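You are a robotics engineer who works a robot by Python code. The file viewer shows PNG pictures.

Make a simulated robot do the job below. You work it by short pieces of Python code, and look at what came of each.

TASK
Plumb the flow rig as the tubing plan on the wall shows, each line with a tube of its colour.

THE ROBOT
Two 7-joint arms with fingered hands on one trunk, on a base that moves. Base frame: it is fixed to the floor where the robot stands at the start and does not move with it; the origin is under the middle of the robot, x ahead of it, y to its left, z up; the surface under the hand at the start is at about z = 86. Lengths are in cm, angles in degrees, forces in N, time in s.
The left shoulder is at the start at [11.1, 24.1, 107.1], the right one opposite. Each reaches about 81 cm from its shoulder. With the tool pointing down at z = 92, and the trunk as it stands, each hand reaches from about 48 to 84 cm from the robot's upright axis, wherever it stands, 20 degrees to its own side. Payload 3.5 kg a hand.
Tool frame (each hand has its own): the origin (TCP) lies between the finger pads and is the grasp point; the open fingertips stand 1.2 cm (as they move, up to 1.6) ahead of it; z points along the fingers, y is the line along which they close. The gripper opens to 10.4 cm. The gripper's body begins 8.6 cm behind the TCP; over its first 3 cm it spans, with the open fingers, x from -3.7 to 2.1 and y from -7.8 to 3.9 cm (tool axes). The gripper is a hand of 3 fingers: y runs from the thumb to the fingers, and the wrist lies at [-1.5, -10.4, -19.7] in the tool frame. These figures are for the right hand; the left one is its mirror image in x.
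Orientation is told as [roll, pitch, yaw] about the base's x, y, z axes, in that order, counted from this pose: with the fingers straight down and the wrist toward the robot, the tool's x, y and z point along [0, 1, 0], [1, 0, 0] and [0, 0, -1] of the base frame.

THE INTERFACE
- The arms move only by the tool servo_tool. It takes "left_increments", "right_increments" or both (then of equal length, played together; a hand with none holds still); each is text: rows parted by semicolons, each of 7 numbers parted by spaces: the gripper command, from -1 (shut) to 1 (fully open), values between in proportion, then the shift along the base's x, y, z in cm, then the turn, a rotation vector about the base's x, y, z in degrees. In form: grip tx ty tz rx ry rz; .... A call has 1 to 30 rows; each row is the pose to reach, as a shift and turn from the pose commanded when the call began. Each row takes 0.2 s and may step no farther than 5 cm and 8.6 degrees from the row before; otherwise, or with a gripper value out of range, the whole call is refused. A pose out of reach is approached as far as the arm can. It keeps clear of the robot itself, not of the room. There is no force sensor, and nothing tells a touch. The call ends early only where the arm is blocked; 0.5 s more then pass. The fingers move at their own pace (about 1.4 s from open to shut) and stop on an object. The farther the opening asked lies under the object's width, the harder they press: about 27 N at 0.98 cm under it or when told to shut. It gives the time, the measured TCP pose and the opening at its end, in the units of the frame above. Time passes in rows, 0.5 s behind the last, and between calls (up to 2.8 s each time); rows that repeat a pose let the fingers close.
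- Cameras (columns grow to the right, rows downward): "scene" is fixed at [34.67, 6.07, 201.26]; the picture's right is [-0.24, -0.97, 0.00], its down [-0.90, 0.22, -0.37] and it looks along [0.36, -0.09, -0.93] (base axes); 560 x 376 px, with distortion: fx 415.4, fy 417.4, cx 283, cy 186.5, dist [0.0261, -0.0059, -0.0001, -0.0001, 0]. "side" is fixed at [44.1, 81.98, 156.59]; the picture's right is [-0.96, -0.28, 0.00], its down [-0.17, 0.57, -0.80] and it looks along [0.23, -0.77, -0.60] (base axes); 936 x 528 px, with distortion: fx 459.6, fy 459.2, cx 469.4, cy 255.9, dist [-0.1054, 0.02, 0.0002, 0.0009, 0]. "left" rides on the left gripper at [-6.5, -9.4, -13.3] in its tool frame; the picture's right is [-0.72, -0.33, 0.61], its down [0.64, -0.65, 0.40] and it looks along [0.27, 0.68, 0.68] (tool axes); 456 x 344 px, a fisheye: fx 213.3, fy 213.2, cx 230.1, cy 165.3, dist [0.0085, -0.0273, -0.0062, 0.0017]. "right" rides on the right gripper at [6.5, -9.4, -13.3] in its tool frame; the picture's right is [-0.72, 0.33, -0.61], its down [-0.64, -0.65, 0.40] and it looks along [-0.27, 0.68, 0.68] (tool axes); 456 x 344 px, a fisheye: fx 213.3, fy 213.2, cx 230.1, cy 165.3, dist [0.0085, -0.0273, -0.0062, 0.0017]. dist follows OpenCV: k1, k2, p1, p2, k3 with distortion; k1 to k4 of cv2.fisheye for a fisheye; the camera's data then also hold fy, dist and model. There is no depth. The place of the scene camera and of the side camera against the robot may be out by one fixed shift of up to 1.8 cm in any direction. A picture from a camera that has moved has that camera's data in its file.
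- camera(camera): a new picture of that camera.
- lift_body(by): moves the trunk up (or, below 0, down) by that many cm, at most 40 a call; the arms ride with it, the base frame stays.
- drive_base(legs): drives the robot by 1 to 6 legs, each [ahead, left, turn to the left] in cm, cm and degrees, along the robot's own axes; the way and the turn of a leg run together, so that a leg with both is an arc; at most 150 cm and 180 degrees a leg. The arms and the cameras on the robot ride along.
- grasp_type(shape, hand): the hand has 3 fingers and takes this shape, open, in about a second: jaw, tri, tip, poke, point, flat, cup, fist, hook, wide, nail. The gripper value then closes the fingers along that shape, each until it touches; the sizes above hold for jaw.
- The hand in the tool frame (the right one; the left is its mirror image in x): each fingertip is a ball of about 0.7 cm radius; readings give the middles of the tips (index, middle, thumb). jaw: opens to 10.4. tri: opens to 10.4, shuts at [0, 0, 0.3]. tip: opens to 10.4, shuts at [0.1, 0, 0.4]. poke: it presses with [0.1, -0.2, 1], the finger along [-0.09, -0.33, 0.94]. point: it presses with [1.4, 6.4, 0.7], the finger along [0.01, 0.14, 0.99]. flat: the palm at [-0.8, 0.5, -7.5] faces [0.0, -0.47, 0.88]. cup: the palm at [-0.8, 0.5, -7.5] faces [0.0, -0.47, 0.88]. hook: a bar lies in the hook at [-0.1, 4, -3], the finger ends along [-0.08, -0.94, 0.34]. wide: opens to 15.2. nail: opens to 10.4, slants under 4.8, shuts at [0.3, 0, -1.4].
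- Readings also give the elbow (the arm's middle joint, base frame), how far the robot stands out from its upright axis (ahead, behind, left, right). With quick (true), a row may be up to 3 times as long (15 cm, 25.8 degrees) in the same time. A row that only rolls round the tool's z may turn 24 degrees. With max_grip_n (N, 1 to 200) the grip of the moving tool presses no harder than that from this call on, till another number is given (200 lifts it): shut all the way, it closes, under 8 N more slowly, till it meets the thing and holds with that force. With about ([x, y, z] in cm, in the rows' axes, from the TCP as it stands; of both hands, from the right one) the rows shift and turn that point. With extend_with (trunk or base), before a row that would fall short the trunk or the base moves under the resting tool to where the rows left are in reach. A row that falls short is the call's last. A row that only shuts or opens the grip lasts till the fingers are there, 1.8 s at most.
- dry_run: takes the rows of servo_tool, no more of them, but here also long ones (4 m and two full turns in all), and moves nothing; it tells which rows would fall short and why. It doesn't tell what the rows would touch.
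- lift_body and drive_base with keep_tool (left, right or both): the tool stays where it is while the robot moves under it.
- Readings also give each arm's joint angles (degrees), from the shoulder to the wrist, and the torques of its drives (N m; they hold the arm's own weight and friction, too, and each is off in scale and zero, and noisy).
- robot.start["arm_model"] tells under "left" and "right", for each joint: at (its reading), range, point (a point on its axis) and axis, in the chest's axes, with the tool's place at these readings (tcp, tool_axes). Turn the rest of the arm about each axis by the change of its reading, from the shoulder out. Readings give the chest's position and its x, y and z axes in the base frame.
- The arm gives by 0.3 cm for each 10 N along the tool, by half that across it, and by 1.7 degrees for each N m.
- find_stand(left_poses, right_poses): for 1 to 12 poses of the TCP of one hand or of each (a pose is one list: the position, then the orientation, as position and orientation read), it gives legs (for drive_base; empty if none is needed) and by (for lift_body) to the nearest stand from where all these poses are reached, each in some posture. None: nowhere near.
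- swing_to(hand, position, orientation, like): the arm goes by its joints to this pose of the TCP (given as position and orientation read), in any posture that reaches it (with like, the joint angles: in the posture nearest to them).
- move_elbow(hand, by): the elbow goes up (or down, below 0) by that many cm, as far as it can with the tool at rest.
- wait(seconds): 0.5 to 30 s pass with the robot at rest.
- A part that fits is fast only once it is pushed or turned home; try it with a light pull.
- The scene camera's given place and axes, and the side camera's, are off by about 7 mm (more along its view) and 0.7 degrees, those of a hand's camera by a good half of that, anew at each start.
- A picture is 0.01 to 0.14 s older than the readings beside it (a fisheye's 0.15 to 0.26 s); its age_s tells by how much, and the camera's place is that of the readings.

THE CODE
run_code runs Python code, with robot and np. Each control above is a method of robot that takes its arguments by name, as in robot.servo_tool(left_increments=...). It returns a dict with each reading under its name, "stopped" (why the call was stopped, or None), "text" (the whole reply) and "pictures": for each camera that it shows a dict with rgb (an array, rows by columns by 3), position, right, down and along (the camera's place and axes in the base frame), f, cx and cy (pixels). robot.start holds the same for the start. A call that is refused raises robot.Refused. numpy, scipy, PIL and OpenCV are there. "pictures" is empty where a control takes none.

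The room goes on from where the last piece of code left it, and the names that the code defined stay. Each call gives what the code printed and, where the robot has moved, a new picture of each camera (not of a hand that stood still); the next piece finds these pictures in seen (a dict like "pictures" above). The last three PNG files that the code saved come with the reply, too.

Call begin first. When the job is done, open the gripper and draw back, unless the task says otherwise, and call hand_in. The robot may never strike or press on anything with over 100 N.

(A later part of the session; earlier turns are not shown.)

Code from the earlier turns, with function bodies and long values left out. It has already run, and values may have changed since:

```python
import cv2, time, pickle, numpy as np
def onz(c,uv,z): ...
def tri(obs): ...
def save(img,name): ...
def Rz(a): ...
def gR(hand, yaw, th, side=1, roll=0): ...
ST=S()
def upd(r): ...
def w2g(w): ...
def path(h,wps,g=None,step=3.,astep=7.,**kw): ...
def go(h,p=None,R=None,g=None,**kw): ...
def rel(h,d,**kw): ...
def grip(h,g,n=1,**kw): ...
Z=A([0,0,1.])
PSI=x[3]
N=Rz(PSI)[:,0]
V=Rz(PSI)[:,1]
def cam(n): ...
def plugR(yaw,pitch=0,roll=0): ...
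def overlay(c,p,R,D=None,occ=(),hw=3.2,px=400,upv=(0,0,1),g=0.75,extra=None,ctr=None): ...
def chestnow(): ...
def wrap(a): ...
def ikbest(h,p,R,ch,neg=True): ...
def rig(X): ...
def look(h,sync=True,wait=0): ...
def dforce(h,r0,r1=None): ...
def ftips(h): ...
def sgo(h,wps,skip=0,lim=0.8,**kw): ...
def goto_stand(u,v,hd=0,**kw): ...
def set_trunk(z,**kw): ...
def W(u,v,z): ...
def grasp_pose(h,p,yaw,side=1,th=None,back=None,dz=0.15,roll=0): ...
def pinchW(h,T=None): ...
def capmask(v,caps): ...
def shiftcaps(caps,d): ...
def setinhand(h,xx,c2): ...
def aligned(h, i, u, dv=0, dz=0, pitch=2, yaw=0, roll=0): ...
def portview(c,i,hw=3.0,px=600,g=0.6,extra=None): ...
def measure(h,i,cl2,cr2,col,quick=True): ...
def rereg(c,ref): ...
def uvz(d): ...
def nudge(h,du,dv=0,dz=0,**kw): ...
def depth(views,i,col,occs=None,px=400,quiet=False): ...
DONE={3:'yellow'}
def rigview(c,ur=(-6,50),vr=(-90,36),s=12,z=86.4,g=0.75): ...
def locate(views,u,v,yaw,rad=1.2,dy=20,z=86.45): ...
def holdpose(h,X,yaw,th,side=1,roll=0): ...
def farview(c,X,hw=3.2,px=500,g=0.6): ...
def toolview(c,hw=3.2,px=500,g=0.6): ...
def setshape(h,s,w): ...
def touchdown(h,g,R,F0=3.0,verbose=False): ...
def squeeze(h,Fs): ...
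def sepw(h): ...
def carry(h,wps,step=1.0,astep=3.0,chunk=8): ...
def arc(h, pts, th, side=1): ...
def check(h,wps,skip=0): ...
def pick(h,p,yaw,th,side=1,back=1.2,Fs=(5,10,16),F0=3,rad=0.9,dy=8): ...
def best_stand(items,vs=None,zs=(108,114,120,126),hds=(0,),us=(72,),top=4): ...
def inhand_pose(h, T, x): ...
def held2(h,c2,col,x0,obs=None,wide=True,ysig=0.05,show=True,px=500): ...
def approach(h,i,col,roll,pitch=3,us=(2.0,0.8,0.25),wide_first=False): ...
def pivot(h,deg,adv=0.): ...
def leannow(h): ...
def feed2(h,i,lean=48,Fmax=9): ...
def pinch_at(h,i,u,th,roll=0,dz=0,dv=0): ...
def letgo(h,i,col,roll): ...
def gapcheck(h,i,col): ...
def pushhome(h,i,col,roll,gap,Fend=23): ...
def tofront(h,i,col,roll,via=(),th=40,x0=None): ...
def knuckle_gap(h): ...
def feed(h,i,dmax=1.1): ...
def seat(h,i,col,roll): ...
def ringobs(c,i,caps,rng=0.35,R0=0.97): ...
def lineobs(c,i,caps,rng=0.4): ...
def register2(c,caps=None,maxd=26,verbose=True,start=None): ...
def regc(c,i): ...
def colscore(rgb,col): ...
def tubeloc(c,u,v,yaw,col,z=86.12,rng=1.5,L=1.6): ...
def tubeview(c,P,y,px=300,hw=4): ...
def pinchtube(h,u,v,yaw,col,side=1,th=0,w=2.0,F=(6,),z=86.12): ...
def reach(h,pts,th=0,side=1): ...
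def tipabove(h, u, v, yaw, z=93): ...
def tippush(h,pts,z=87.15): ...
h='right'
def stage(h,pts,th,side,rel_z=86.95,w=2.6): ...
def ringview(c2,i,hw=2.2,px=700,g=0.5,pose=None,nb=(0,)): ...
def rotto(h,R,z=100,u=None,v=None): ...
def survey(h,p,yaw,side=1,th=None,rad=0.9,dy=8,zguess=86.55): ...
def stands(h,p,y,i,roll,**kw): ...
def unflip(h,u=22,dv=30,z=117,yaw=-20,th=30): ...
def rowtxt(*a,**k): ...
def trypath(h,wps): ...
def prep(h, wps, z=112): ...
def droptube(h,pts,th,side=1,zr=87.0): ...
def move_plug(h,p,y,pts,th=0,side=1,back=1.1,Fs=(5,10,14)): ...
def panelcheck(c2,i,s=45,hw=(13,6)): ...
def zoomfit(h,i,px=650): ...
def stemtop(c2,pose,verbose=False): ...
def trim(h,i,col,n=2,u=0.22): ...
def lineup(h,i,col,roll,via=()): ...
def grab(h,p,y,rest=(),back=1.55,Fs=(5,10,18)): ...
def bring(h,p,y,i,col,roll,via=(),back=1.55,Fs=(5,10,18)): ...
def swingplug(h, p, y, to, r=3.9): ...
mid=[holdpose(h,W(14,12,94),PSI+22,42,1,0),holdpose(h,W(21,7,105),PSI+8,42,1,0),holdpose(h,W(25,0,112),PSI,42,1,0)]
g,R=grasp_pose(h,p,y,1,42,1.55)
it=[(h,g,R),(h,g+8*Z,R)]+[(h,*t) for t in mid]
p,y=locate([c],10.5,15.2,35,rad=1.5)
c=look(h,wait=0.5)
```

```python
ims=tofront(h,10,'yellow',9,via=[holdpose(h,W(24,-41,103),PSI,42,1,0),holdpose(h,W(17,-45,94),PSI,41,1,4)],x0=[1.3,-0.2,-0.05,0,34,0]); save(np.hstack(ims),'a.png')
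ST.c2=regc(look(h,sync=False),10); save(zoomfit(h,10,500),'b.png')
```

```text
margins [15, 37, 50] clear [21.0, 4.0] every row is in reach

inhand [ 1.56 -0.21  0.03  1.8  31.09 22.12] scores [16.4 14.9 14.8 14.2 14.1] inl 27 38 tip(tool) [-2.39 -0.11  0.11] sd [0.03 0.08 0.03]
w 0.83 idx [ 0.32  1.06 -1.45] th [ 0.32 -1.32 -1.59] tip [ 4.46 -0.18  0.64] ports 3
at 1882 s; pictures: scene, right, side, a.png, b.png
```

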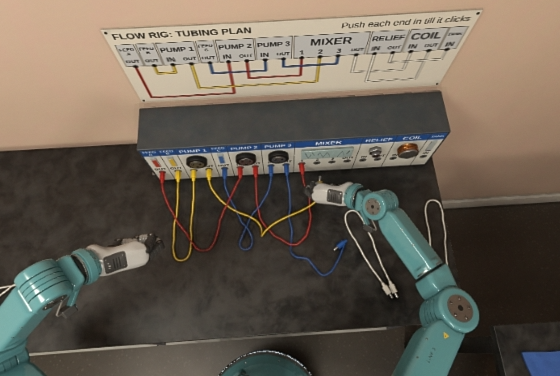

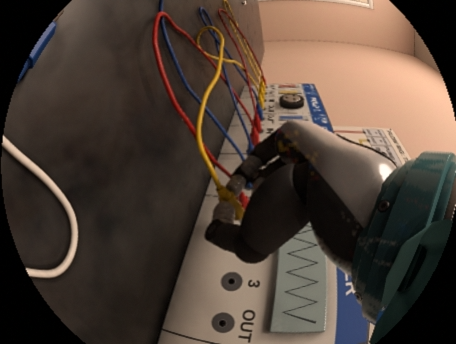

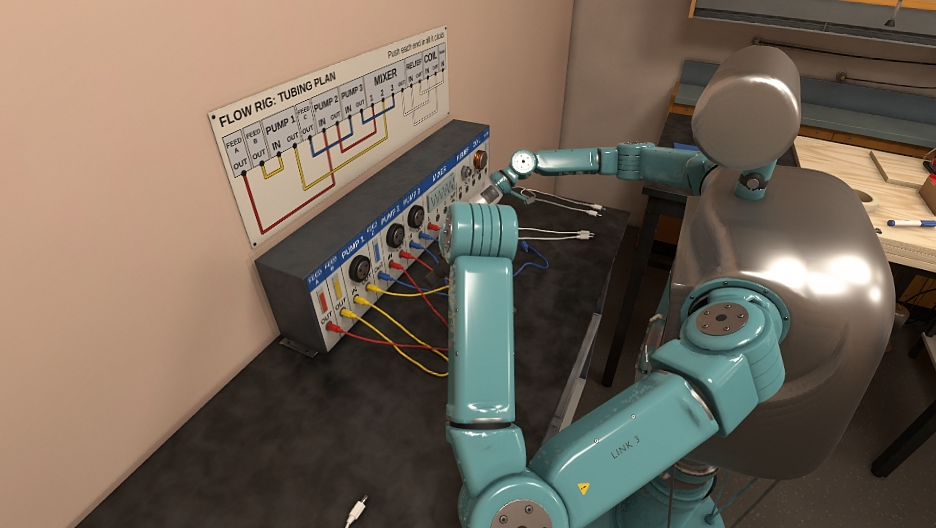

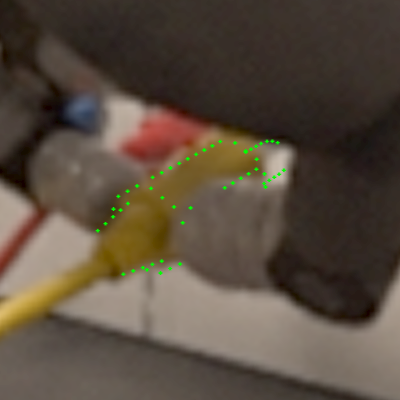

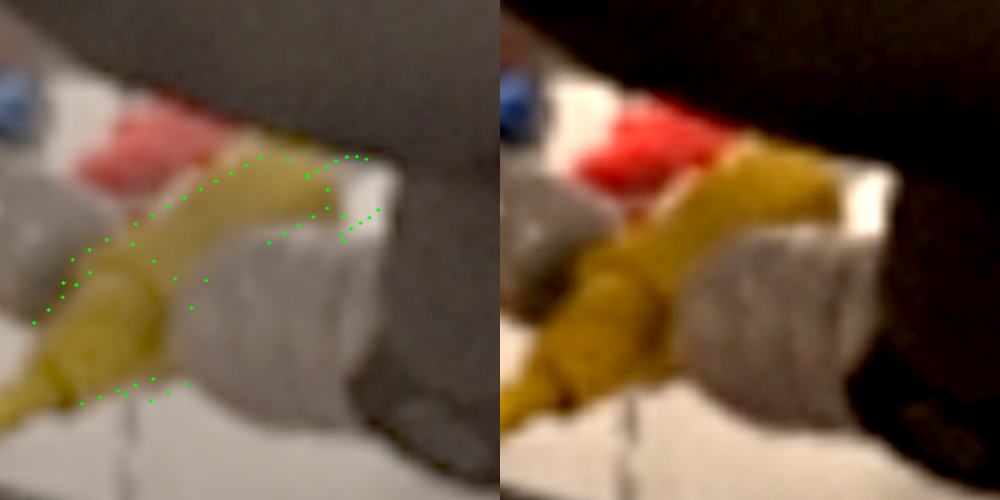

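```python
src='''
def level(h,u,v,yaw=0,th=42,F0=3.5):
    g,R=holdpose(h,W(u,v,86.65),PSI+yaw,th,1,0)
    carry(h,[(g+3.5*Z,R),(g+1.6*Z,R)]); upd(robot.wait(seconds=0.5)); r0=ST.r; log=[]; dz=1.6
    while dz>-0.5:
        dz-=0.25 if dz>0.7 else 0.15
        go(h,g+Z*dz,R); F=dforce(h,r0); log.append((round(dz,2),round(float(F[2]),1)))
        if F[2]>F0: break
    c=look(h,sync=False); print('level',log,ftips(h)); rel(h,Z*3,step=0.6); return toolview(c,3,400,0.55)
'''
open('lib54.py','w').write(src); exec(src)
carry(h,[holdpose(h,W(13,-45,92),PSI,42,1,0)])
im=level(h,15.5,-45)
ims=tofront(h,10,'yellow',9); save(np.hstack([im]+ims),'a.png')
ST.c2=regc(look(h,sync=False),10); save(zoomfit(h,10,500),'b.png')
```

```text
level [(1.35, 1.1), (1.1, 1.2), (0.85, 0.7), (0.6, 1.2), (0.45, 0.2), (0.3, 0.8), (0.15, 1.5), (0.0, 1.3), (-0.15, 1.0), (-0.3, 4.0)] w 0.78 idx [ 0.32  1.06 -1.45] th [ 0.26 -1.3  -1.47]
margins [51] clear [38.9, 2.0] every row is in reach

inhand [ 1.66 -0.21 -0.06 -1.1  30.59 18.32] scores [15.8 14.4 14.4 14.4 13.7] inl 25 35 tip(tool) [-2.44 -0.27  0.21] sd [0.02 0.08 0.09]
w 0.70 idx [ 0.3   0.88 -1.3 ] th [ 0.29 -1.34 -1.48] tip [ 4.33 -0.23  0.66] ports 3
at 1896 s; pictures: scene, side, a.png, b.png
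```

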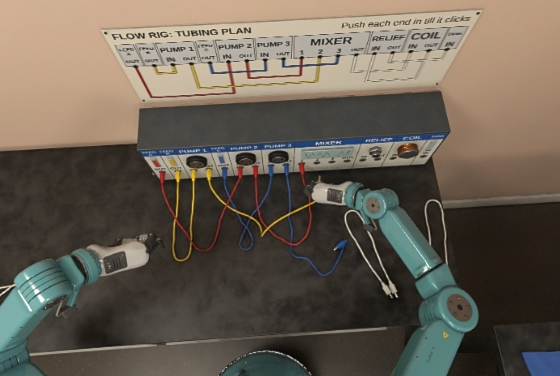

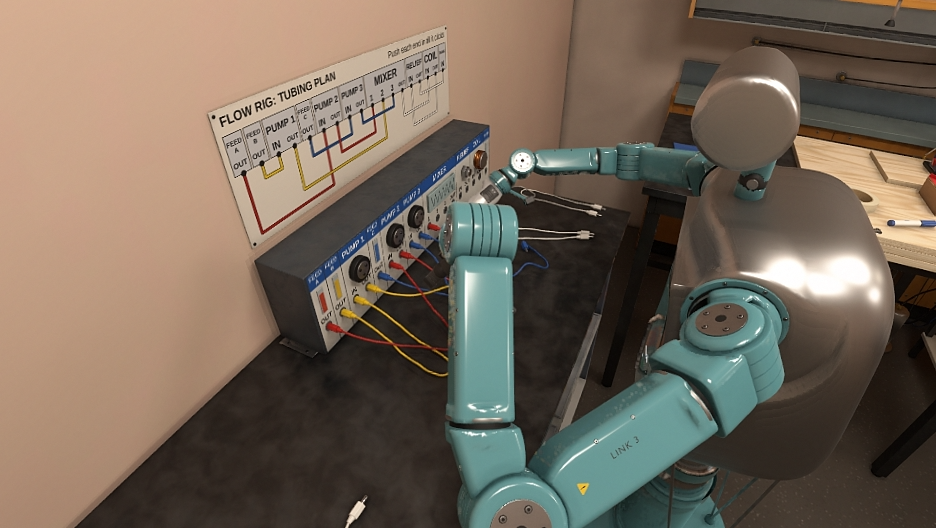

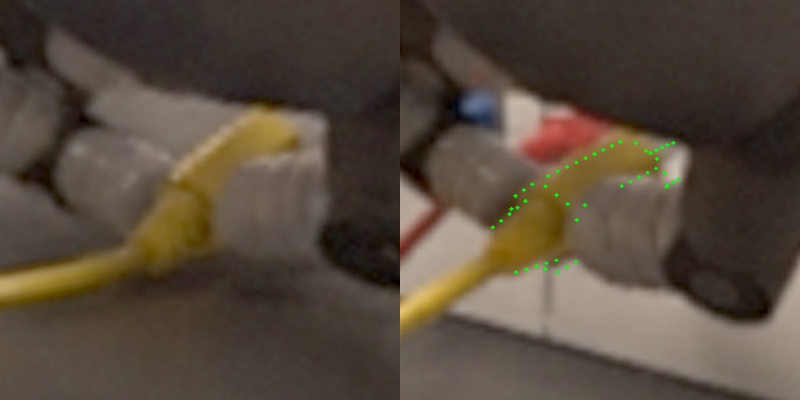

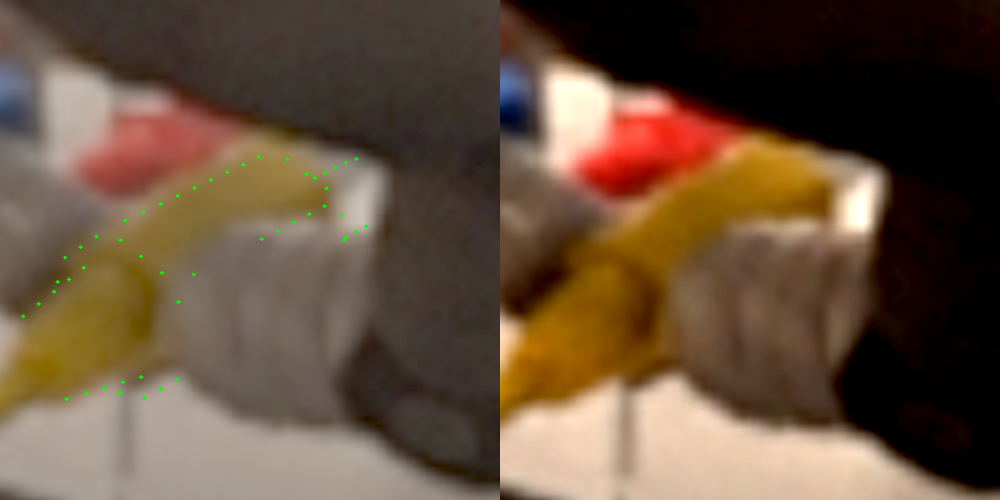

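```python
carry(h,[holdpose(h,W(13,-45.5,91),PSI-5,36,1,0),holdpose(h,W(15,-46,88),PSI-10,28,1,0)])
carry(h,[holdpose(h,W(15,-46,86.8),PSI-10,28,1,0)],step=0.4); upd(robot.wait(seconds=0.5))
grip(h,w2g(2.4),2,max_grip_n=200); upd(robot.wait(seconds=0.5)); rel(h,Z*2,step=0.8); rel(h,Z*7-2*N,step=2); c=look(h,wait=0.5)
save(rigview(c,(2,32),(-60,-24),18),'a.png')
```

```text
at 1905 s; pictures: scene, right, side, a.png
```

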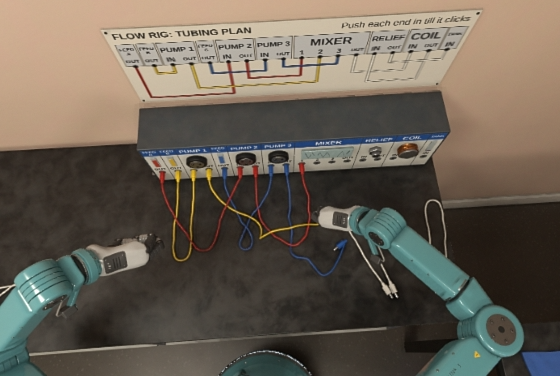

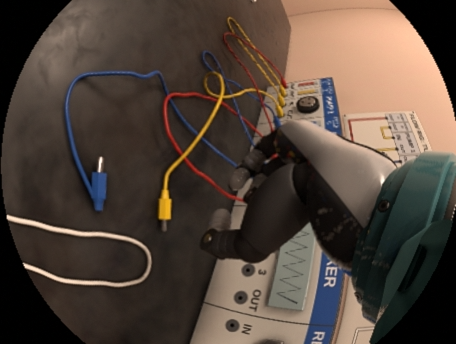

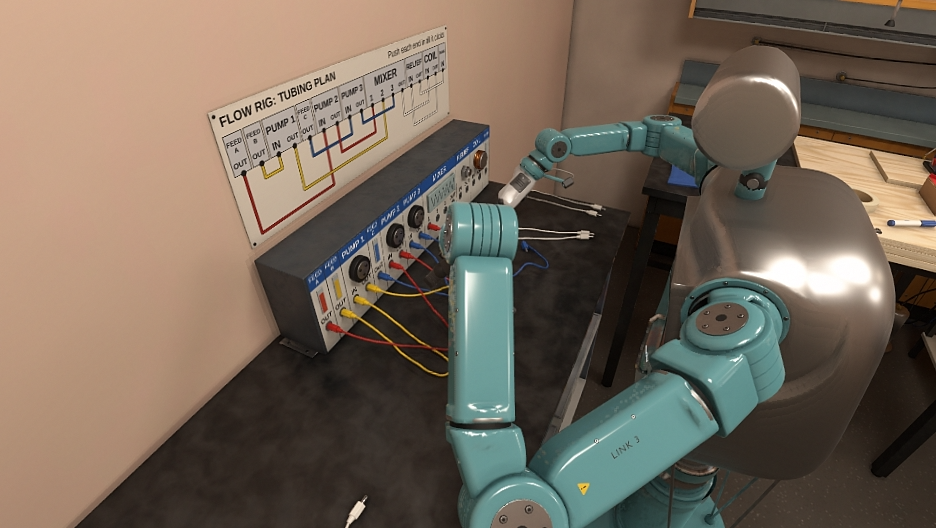

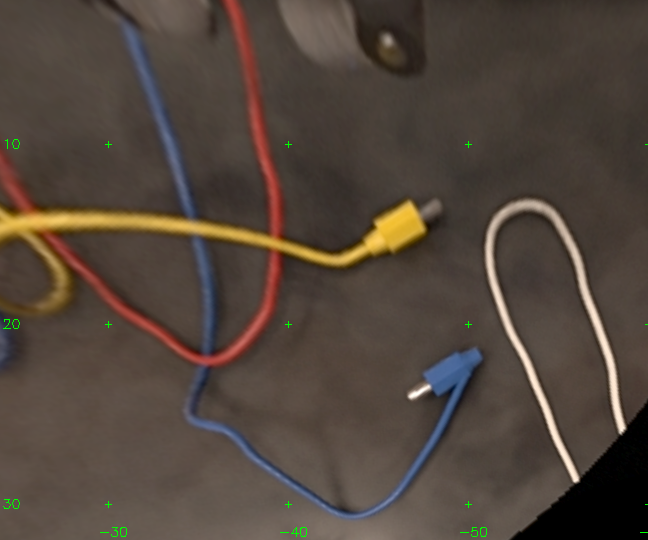

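```python
p,y=locate([c],14,-47.1,-59)
bring(h,p,y,10,'yellow',9,via=[holdpose(h,W(13,-45.5,91.5),PSI-25,42,1,2)],back=1.5)
save(zoomfit(h,10,500),'c.png')
```

```text
plug [ 14.1  -47.19] -58.8 [6.91, 55.0, 70.9]
survey [ 65.94 -14.23  86.88 -68.76  -0.05] moved [-0.25  0.21  0.33] inl 161 199
touch dz -0.50 at [ 0.14  0.   -0.17] F [ 1.58 -0.4   5.08] w 2.44 idx [ 0.23  1.87 -1.44] th [ 0.15 -1.98 -1.46]
squeezed (5, 10, 18) w 0.89 idx [ 0.37  1.04 -1.44] th [ 0.1  -1.3  -1.49]
margins [36, 51] clear [32.3, 1.9] every row is in reach

inhand [ 1.54 -0.22 -0.22  1.17 26.17 17.46] scores [18.9 18.8 17.9 17.  16.6] inl 31 42 tip(tool) [-2.38 -0.16  0.09] sd [0.02 0.06 0.09]
w 0.75 idx [ 0.29  1.02 -1.28] th [ 0.29 -1.37 -1.5 ] tip [ 4.45 -0.27  0.57] ports 3
 u 2.0 tip [ 1.94  0.02 -0.01] ports 2 shift [-0.11 -0.05 -0.05] x [ 1.51 -0.23 -0.24  1.13 26.58 17.31]
 u 0.8 tip [ 0.87  0.05 -0.06] ports 3 shift [-0.03 -0.07 -0.  ] x [ 1.48 -0.23 -0.22  1.49 26.   14.76]
 u 0.25 tip [ 0.28 -0.04 -0.08] ports 3 shift [ 0.03 -0.09 -0.06] x [ 1.51 -0.23 -0.22  0.74 26.02 18.87]
  fix tip [ 0.16 -0.03  0.15] ports 4
  fix tip [0.23 0.12 0.01] ports 3
   stem edge [-0.01  0.01  0.02 -0.02] e [-0.05  0.57  0.82]
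  trim tip [0.23 0.12 0.01]
   stem edge [ 0.01  0.03  0.01 -0.03] e [-0.04  0.57  0.82]
  trim tip [ 0.24 -0.12  0.01]
   stem edge [-0.01  0.01  0.01 -0.01] e [-0.04  0.58  0.82]
  trim tip [ 0.26  0.02 -0.03]
knuckle 1.13 lean 29 [87.4, 32.0, -87.6, 44.9, 135.7, -50.9, -106.3]
at 1940 s; pictures: scene, right, side, b.png, a.png, c.png
```

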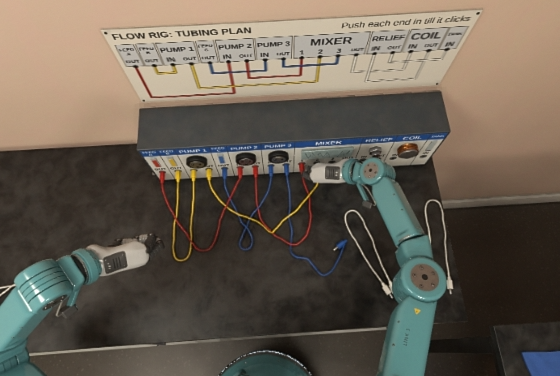

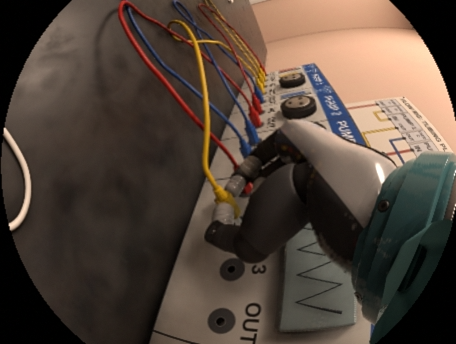

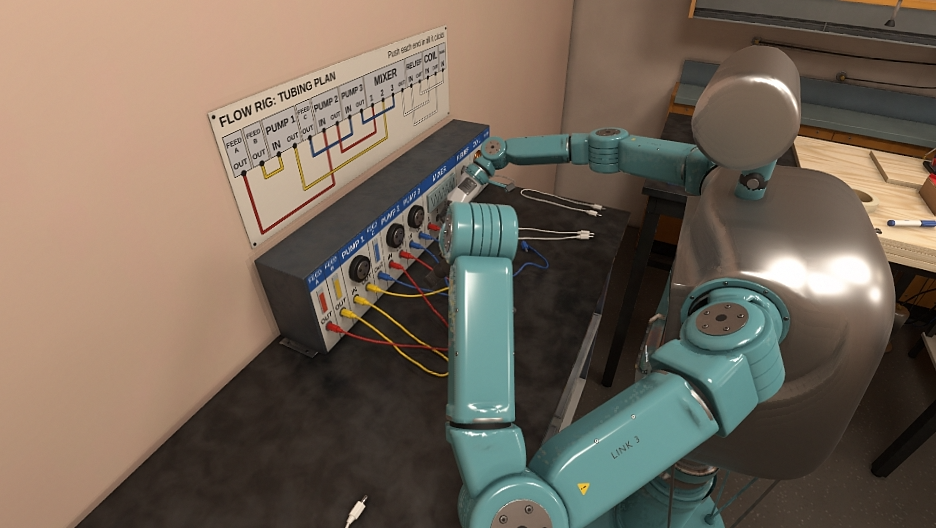

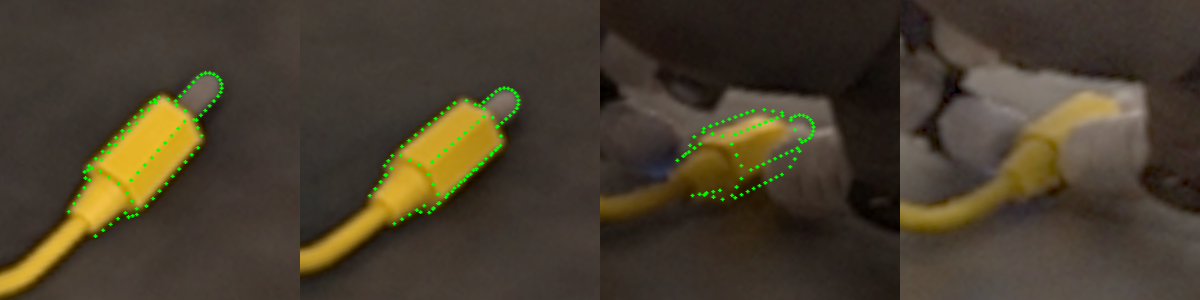

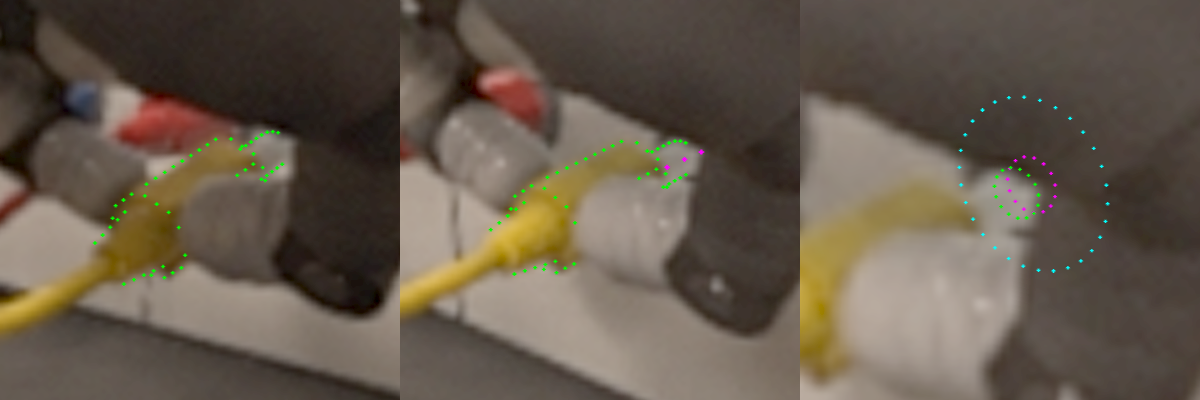

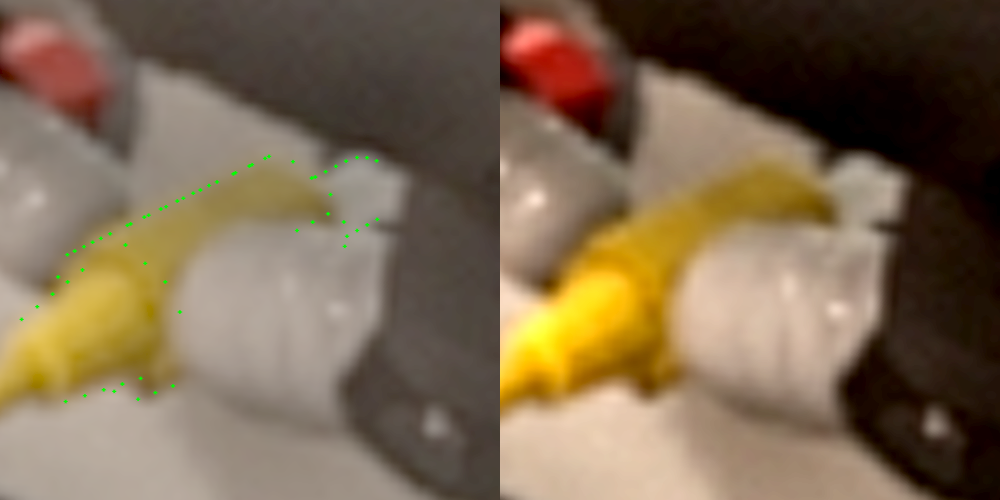

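```python
g=seat(h,10,'yellow',9); print(g,DONE)
nudge(h,-6,0,5); sgo(h,[(W(18,-58,103),gR(h,PSI-20,15))]); c=look(h,wait=0.5); save(rigview(c,(0,45),(-82,-24),16),'b.png')
```

```text
feed [(-0.06, 0.7), (0.23, 0.6), (0.49, 2.2), (0.64, 4.0), (0.71, 5.9), (0.71, 8.0), (0.88, 12.4)] F [-12.43  -0.19  -1.06] m [ 1.03  0.1  -0.08] lean 34 w 0.75 idx [ 0.39  0.8  -1.38] th [ 0.39 -1.48 -1.47] True
port 11 gap 0.88 roll 18 score 21 [0.94, 0.88, 1.06]
  push w 0.50 [(0.26, -0.1), (0.5, -0.1), (0.75, 3.0), (0.68, 6.0), (0.9, 9.8), (0.91, 12.6), (1.25, 11.3), (1.45, 10.2), (1.48, 14.1), (1.63, 18.1), (1.65, 21.6), (1.5, 26.5)] F [-26.53  -2.61   4.16] w 0.88 idx [ 0.42  0.93 -1.56] th [ 0.53 -1.09 -1.7 ]
port 11 gap 0.04 roll 24 score 26 [0.06, 0.06, 0.04]
0.03999999999999987 {3: 'yellow', 2: 'yellow', 1: 'yellow', 0: 'red', 4: 'blue', 5: 'red', 6: 'red', 7: 'blue', 8: 'blue', 9: 'red', 10: 'yellow'}
at 1979 s; pictures: scene, right, side, a.png, b.png
```

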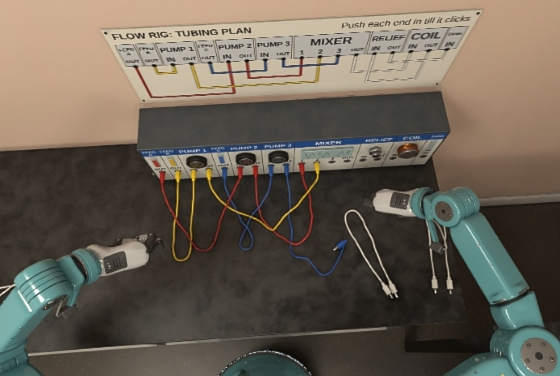

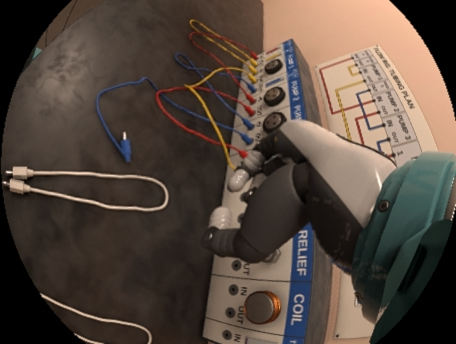

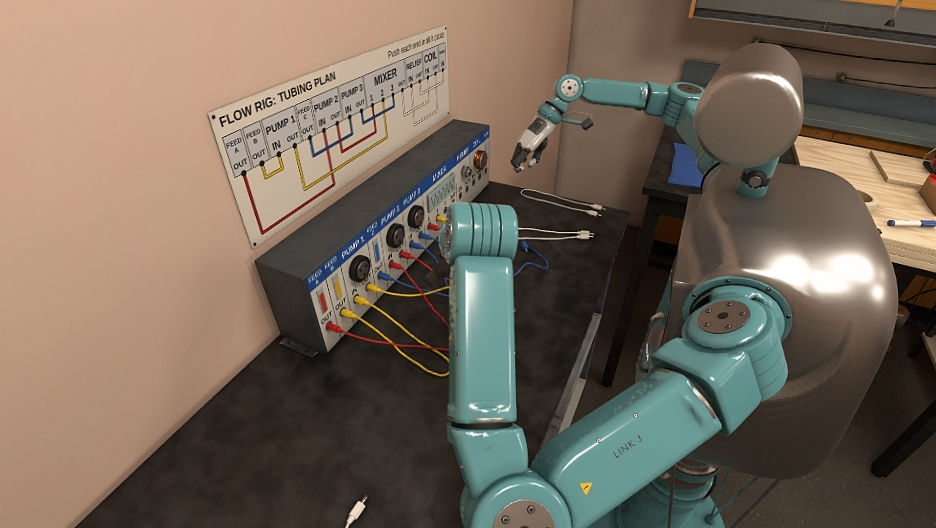

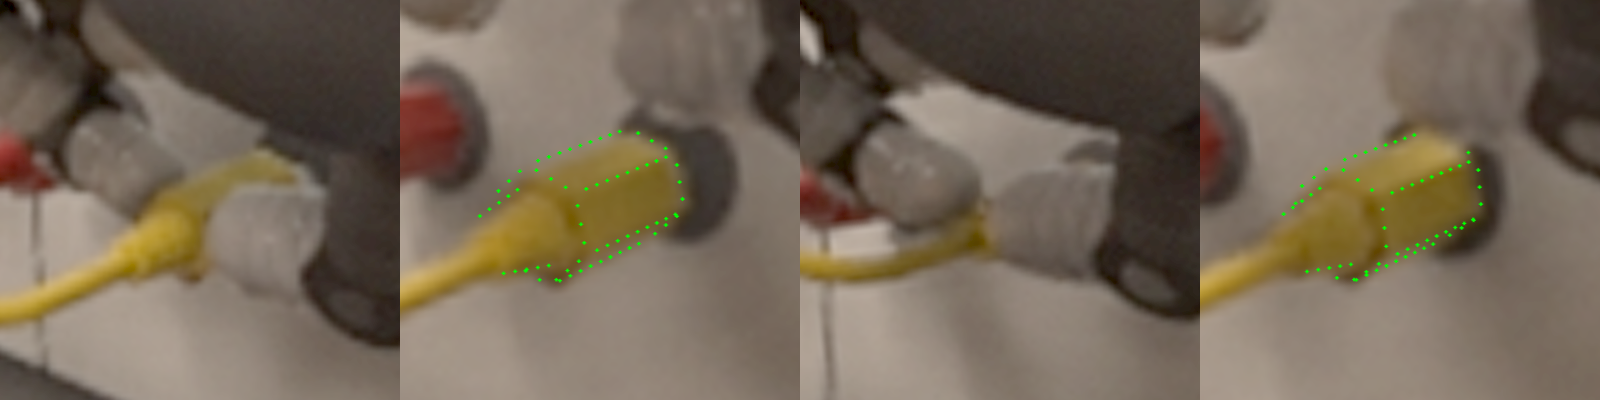

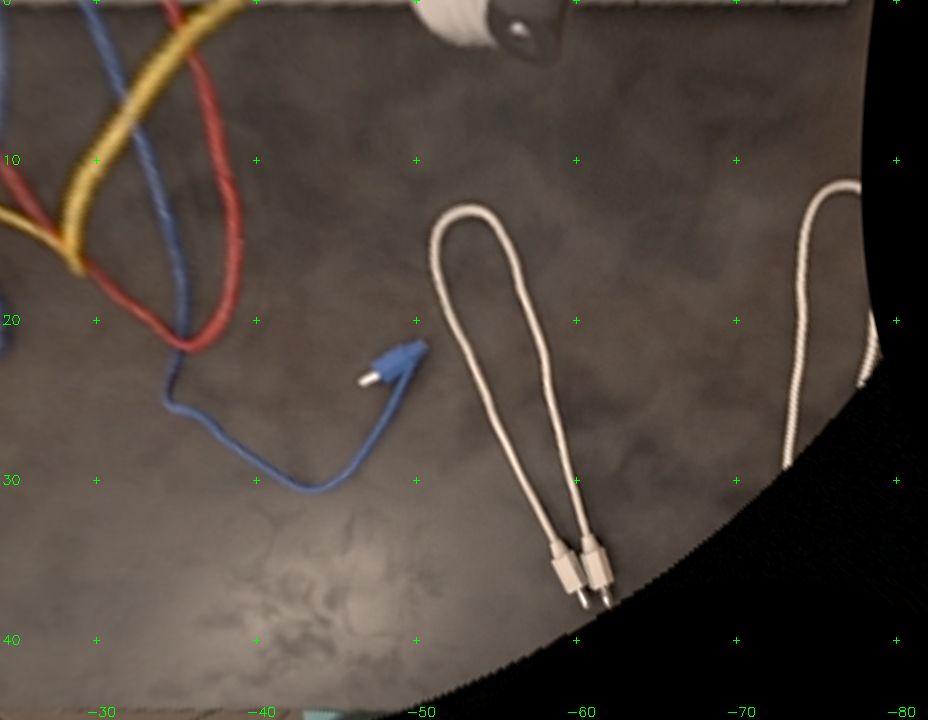

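```python
sd=cam('side'); scn=cam('scene')
for px in [(641,192),(664,113),(612,385),(640,215)]:
    print(px,[np.round(rig(onz(sd,px,z))[:2]) for z in (0,75,86)])
for px in [(494,326),(560,323),(505,374)]:
    print(px,[np.round(rig(onz(scn,px,z))[:2]) for z in (75,86)])
X,e=tri([(sd,(641,192)),(scn,(494,326))]); print(rig(X),e)
print({k:v for k,v in ST.r.items() if 'stand' in k or 'out' in k})
pts=[(17.5,-51.4,90,10),(22,-55,97,10),(27,-58,107,5),(29,-59,114,0),(28,-59,120,-10),(19,-61,120,-20,10),(14,-61,119,-20,15),(15,-61,115.5,-20,15),(18,-62,112,0,15),(22,-63,108.5,25,15),(28,-63.5,104.5,45,8),(34,-63.5,97,50,0),(38,-63.5,88.5,50,0)]
wp=arc(h,[(17.5,-51.4,99,10),(17.5,-51.4,86.6,10)]+pts,0)
print(best_stand([(h,*t) for t in wp],vs=range(-50,-25,5),zs=(118,124,130),us=(72,76,80),top=5))
```

```text
(641, 192) [array([  37., -262.]), array([  45., -114.]), array([ 46., -92.])]
(664, 113) [array([  33., -445.]), array([  43., -208.]), array([  44., -174.])]
(612, 385) [array([ 53., -87.]), array([ 53., -23.]), array([ 53., -14.])]
(640, 215) [array([  41., -230.]), array([ 47., -97.]), array([ 48., -78.])]
(494, 326) [array([ 46., -91.]), array([ 47., -85.])]
(560, 323) [array([  46., -109.]), array([  47., -102.])]
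(505, 374) [array([ 58., -90.]), array([ 58., -85.])]
[ 46.63 -83.23  90.63] [0.11, 0.11]
{'stands out': [56.9, 24.0, 56.0, 57.6]}
[(33, 72, -50, 0, 118), (30, 72, -45, 0, 118), (29, 72, -40, 0, 124), (28, 72, -35, 0, 124), (27, 72, -40, 0, 118)]
at 1979 s; pictures: none, as the robot has not moved
```

```python
sgo(h,[(W(20,-50,108),gR(h,PSI-10,15))]); goto_stand(72,-42); set_trunk(122)
assert prep(h,wp); sgo(h,wp[:1])
ims=pinchtube(h,17.5,-51.4,10,'white',side=1,th=0,F=(8,12),w=1.9); save(np.hstack(ims),'a.png')
w1=arc(h,pts[:5],0); assert check(h,w1); path(h,w1,step=0.8,astep=4); upd(robot.wait(seconds=1.5))
cl=cam('left'); save(farview(cl,W(28,-59,102),22,500),'b.png')
```

```text
drive None [12.94 19.21 -9.6 ] -> [10.29, 0.85, -9.8]
stand [ 71.76 -41.42] -0.20793612015113005
lift None [14.19, 0.2, 122.06] [0.9794, -0.1655, -0.1157] [-31.4, 44.0]
tube [ 17.51 -51.34] 13.6 n 9
touch dz -0.10 at [-0.14 -0.12  0.17] F [-0.83 -0.54  4.56] w 1.85 idx [ 0.33  1.72 -1.43] th [ 0.26 -1.71 -1.49]
squeezed (8, 12) w 0.01 idx [ 0.41  0.38 -1.48] th [ 0.33 -0.94 -1.44]
margins [38, 48, 44, 40, 39] clear [27.7, -0.2] every row is in reach
at 2011 s; pictures: scene, right, left, side, a.png, b.png
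```

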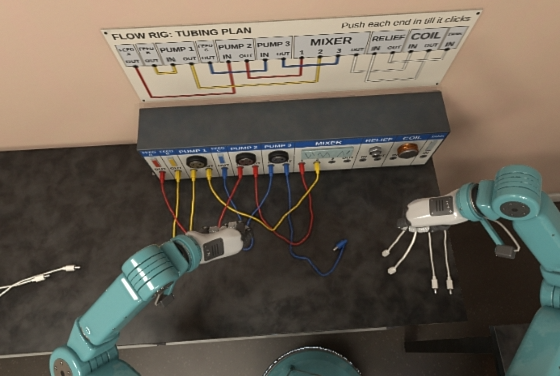

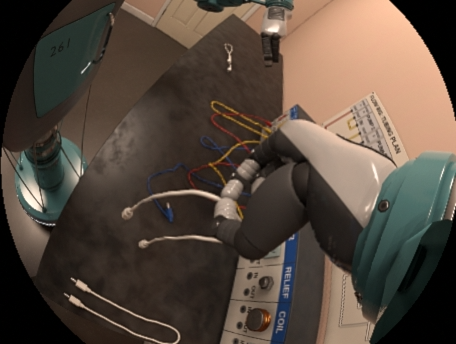

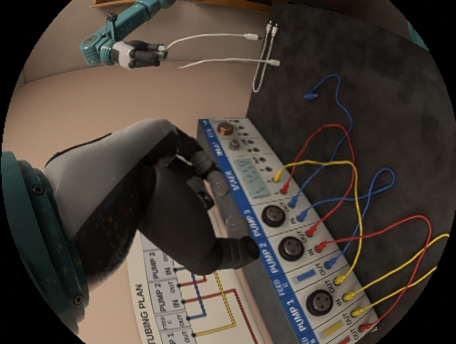

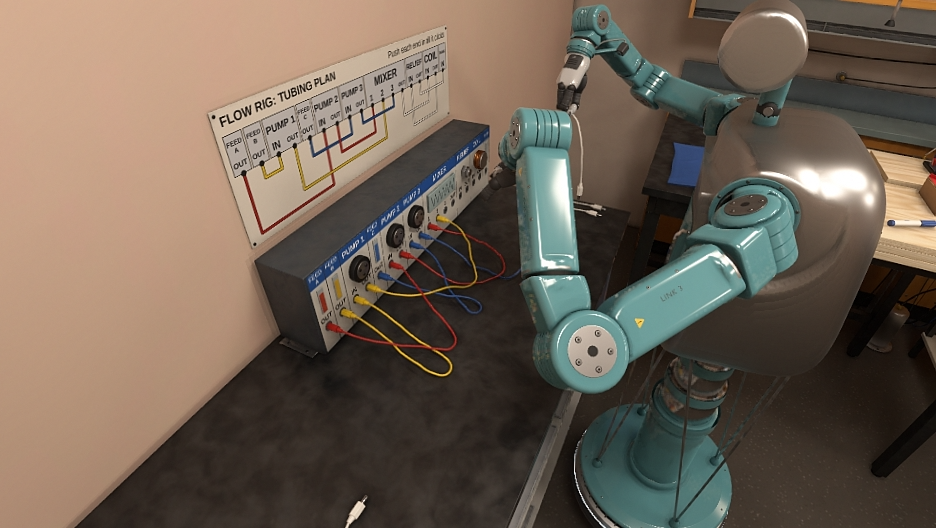

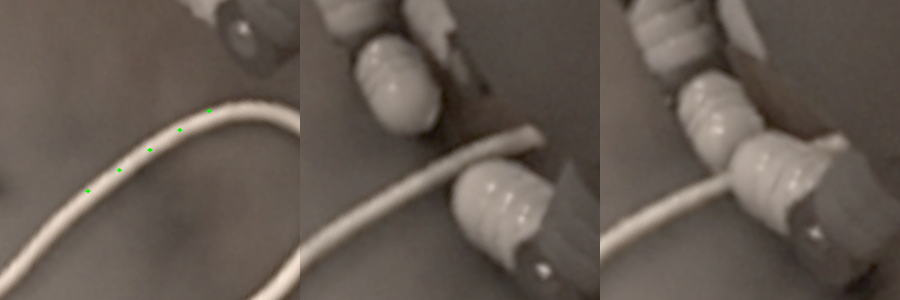

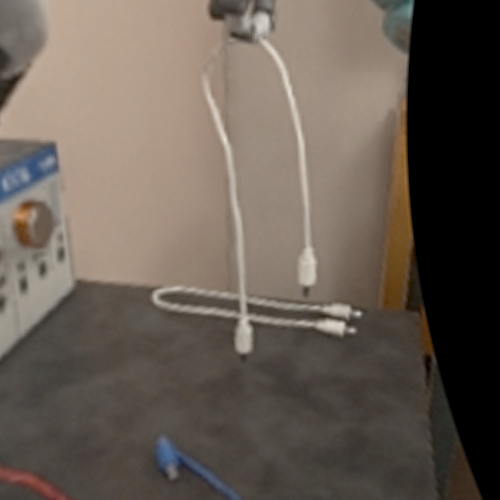

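```python
P_=[(19,-60,120,-20,10),(12,-60,119.5,-20,15),(12.5,-60,116,-20,15),(15.5,-60.5,112,0,15),(19,-61.5,108.5,25,15),(27,-62,104.5,45,8),(34,-62,97,50,0),(38,-62,88.5,50,0)]
c=droptube(h,P_,0)
sgo(h,[(W(27,-62,104),gR(h,PSI-20,10))]); c=look(h,wait=0.5); save(rigview(c,(0,45),(-82,-28),16),'b.png')
```

```text
margins [48, 49, 52, 46, 36, 31, 37, 39] clear [28.6, 0.1] every row is in reach
at 2039 s; pictures: scene, right, side, b.png
```

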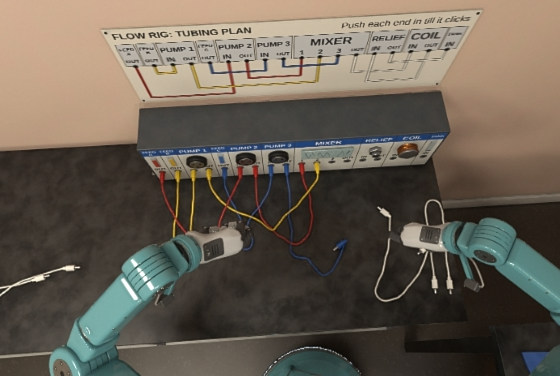

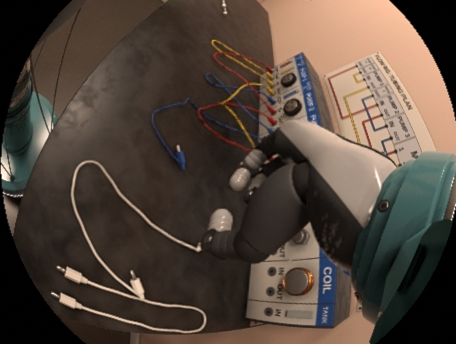

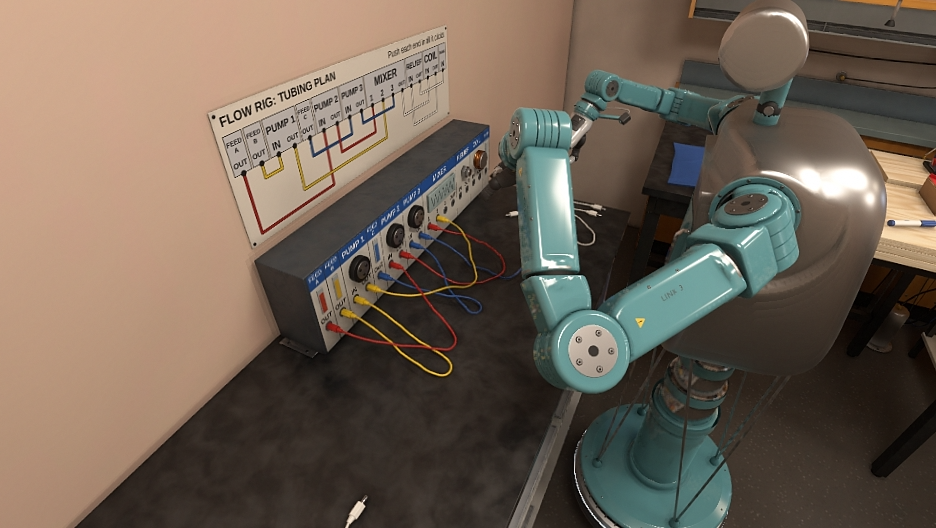

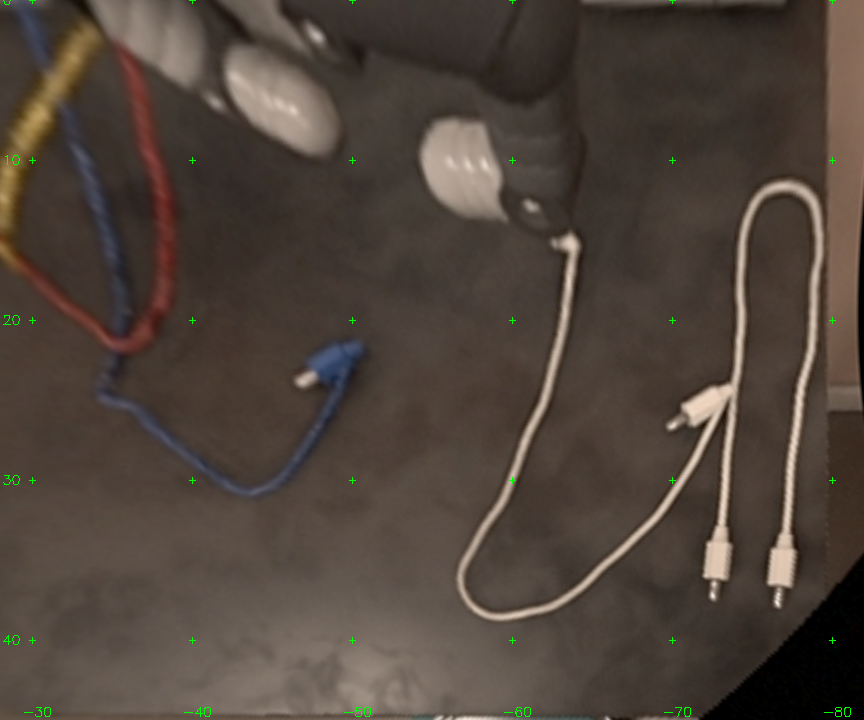

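```python
sgo(h,[(W(24,-50,102),gR(h,PSI,5))]); set_trunk(118); goto_stand(72,-29)
c=tipabove(h,25.5,-46,90); p,y=locate([c],23.1,-47.8,122); P,yt=tubeloc(c,27,-47.8,-30,'blue')
T=rig(p-3.2*Rz(y)[:,0])[:2]; y0=wrap(y-PSI); print(T)
pol=lambda a,r:(T[0]-r*np.cos(np.radians(a)),T[1]+r*np.sin(np.radians(a)))
ball=[pol(y0+15,5.25),pol(y0+6,4.6)]+[pol(a,4.0) for a in np.linspace(y0-10,12,7)]; print(np.round(ball,1))
ims=tippush(h,[(a,b+0.75) for a,b in ball],z=87.05); rel(h,-2*V+3*Z); c=look(h,wait=0.5); save(np.hstack(ims),'a.png'); save(rigview(c,(8,40),(-66,-30),14),'b.png')
```

```text
lift None [15.53, -0.01, 117.94] [0.9749, -0.1647, -0.15] [-27.3, 48.1]
drive None [10.27  0.8  -9.8 ] -> [12.11, 13.4, -9.2]
stand [ 72.06 -28.75] 0.39206387984887137
plug [ 23.24 -47.79] 122.9 [5.94, 53.9, 68.7]
tube [ 26.81 -47.47] -32.3 n 9
[ 21.5  -50.48]
[[ 25.4 -47. ]
 [ 24.4 -46.9]
 [ 23.1 -46.8]
 [ 21.9 -46.5]
 [ 20.8 -46.5]
 [ 19.7 -46.9]
 [ 18.7 -47.6]
 [ 18.  -48.6]
 [ 17.6 -49.6]]
at 2064 s; pictures: scene, right, left, side, a.png, b.png
```

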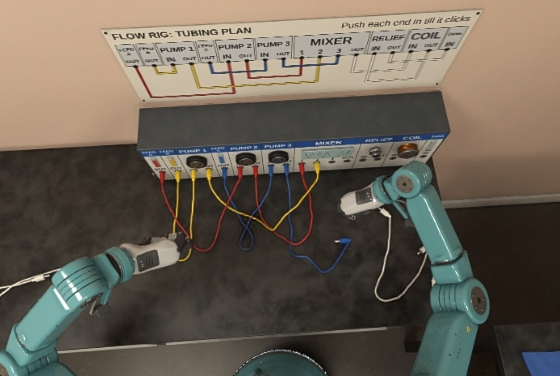

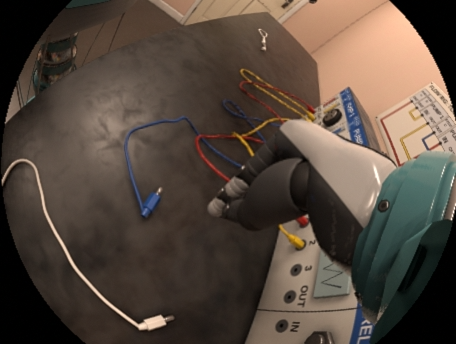

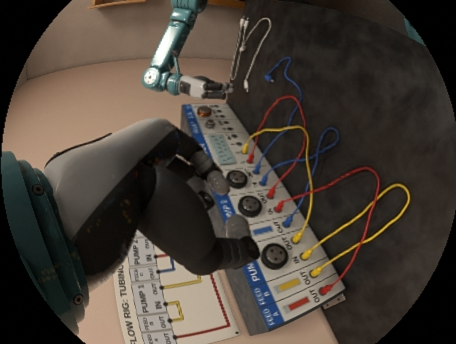

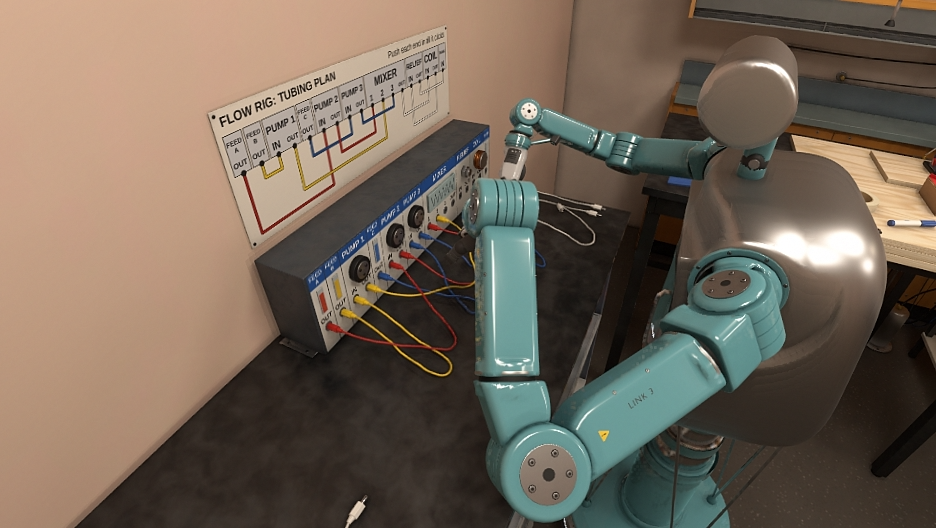

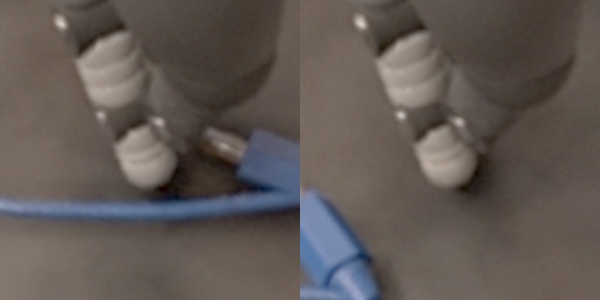

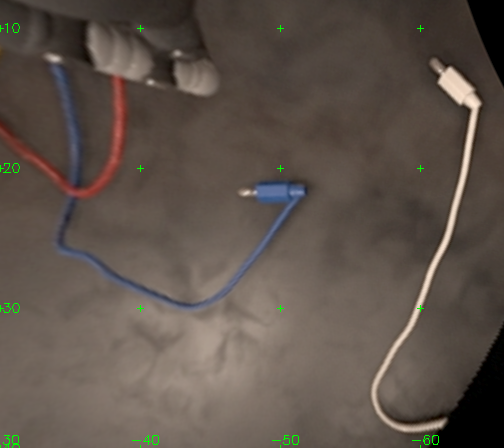

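```python
p,y=locate([c],21.8,-48.3,91)
ball=swingplug(h,p,y,0); print(np.round(ball,1))
ims=tippush(h,[(a,b+0.75) for a,b in ball],z=87.05); rel(h,-2*V+3*Z); c=look(h,wait=0.5); save(np.hstack(ims),'a.png'); save(rigview(c,(8,40),(-66,-30),14),'b.png')
```

```text
plug [ 21.85 -48.72] 86.0 [4.89, 31.5, 59.3]
[[ 23.5 -47.9]
 [ 22.7 -47.8]
 [ 21.2 -48. ]
 [ 19.9 -48.6]
 [ 18.9 -49.7]
 [ 18.4 -51. ]]
at 2076 s; pictures: scene, right, side, a.png, b.png
```

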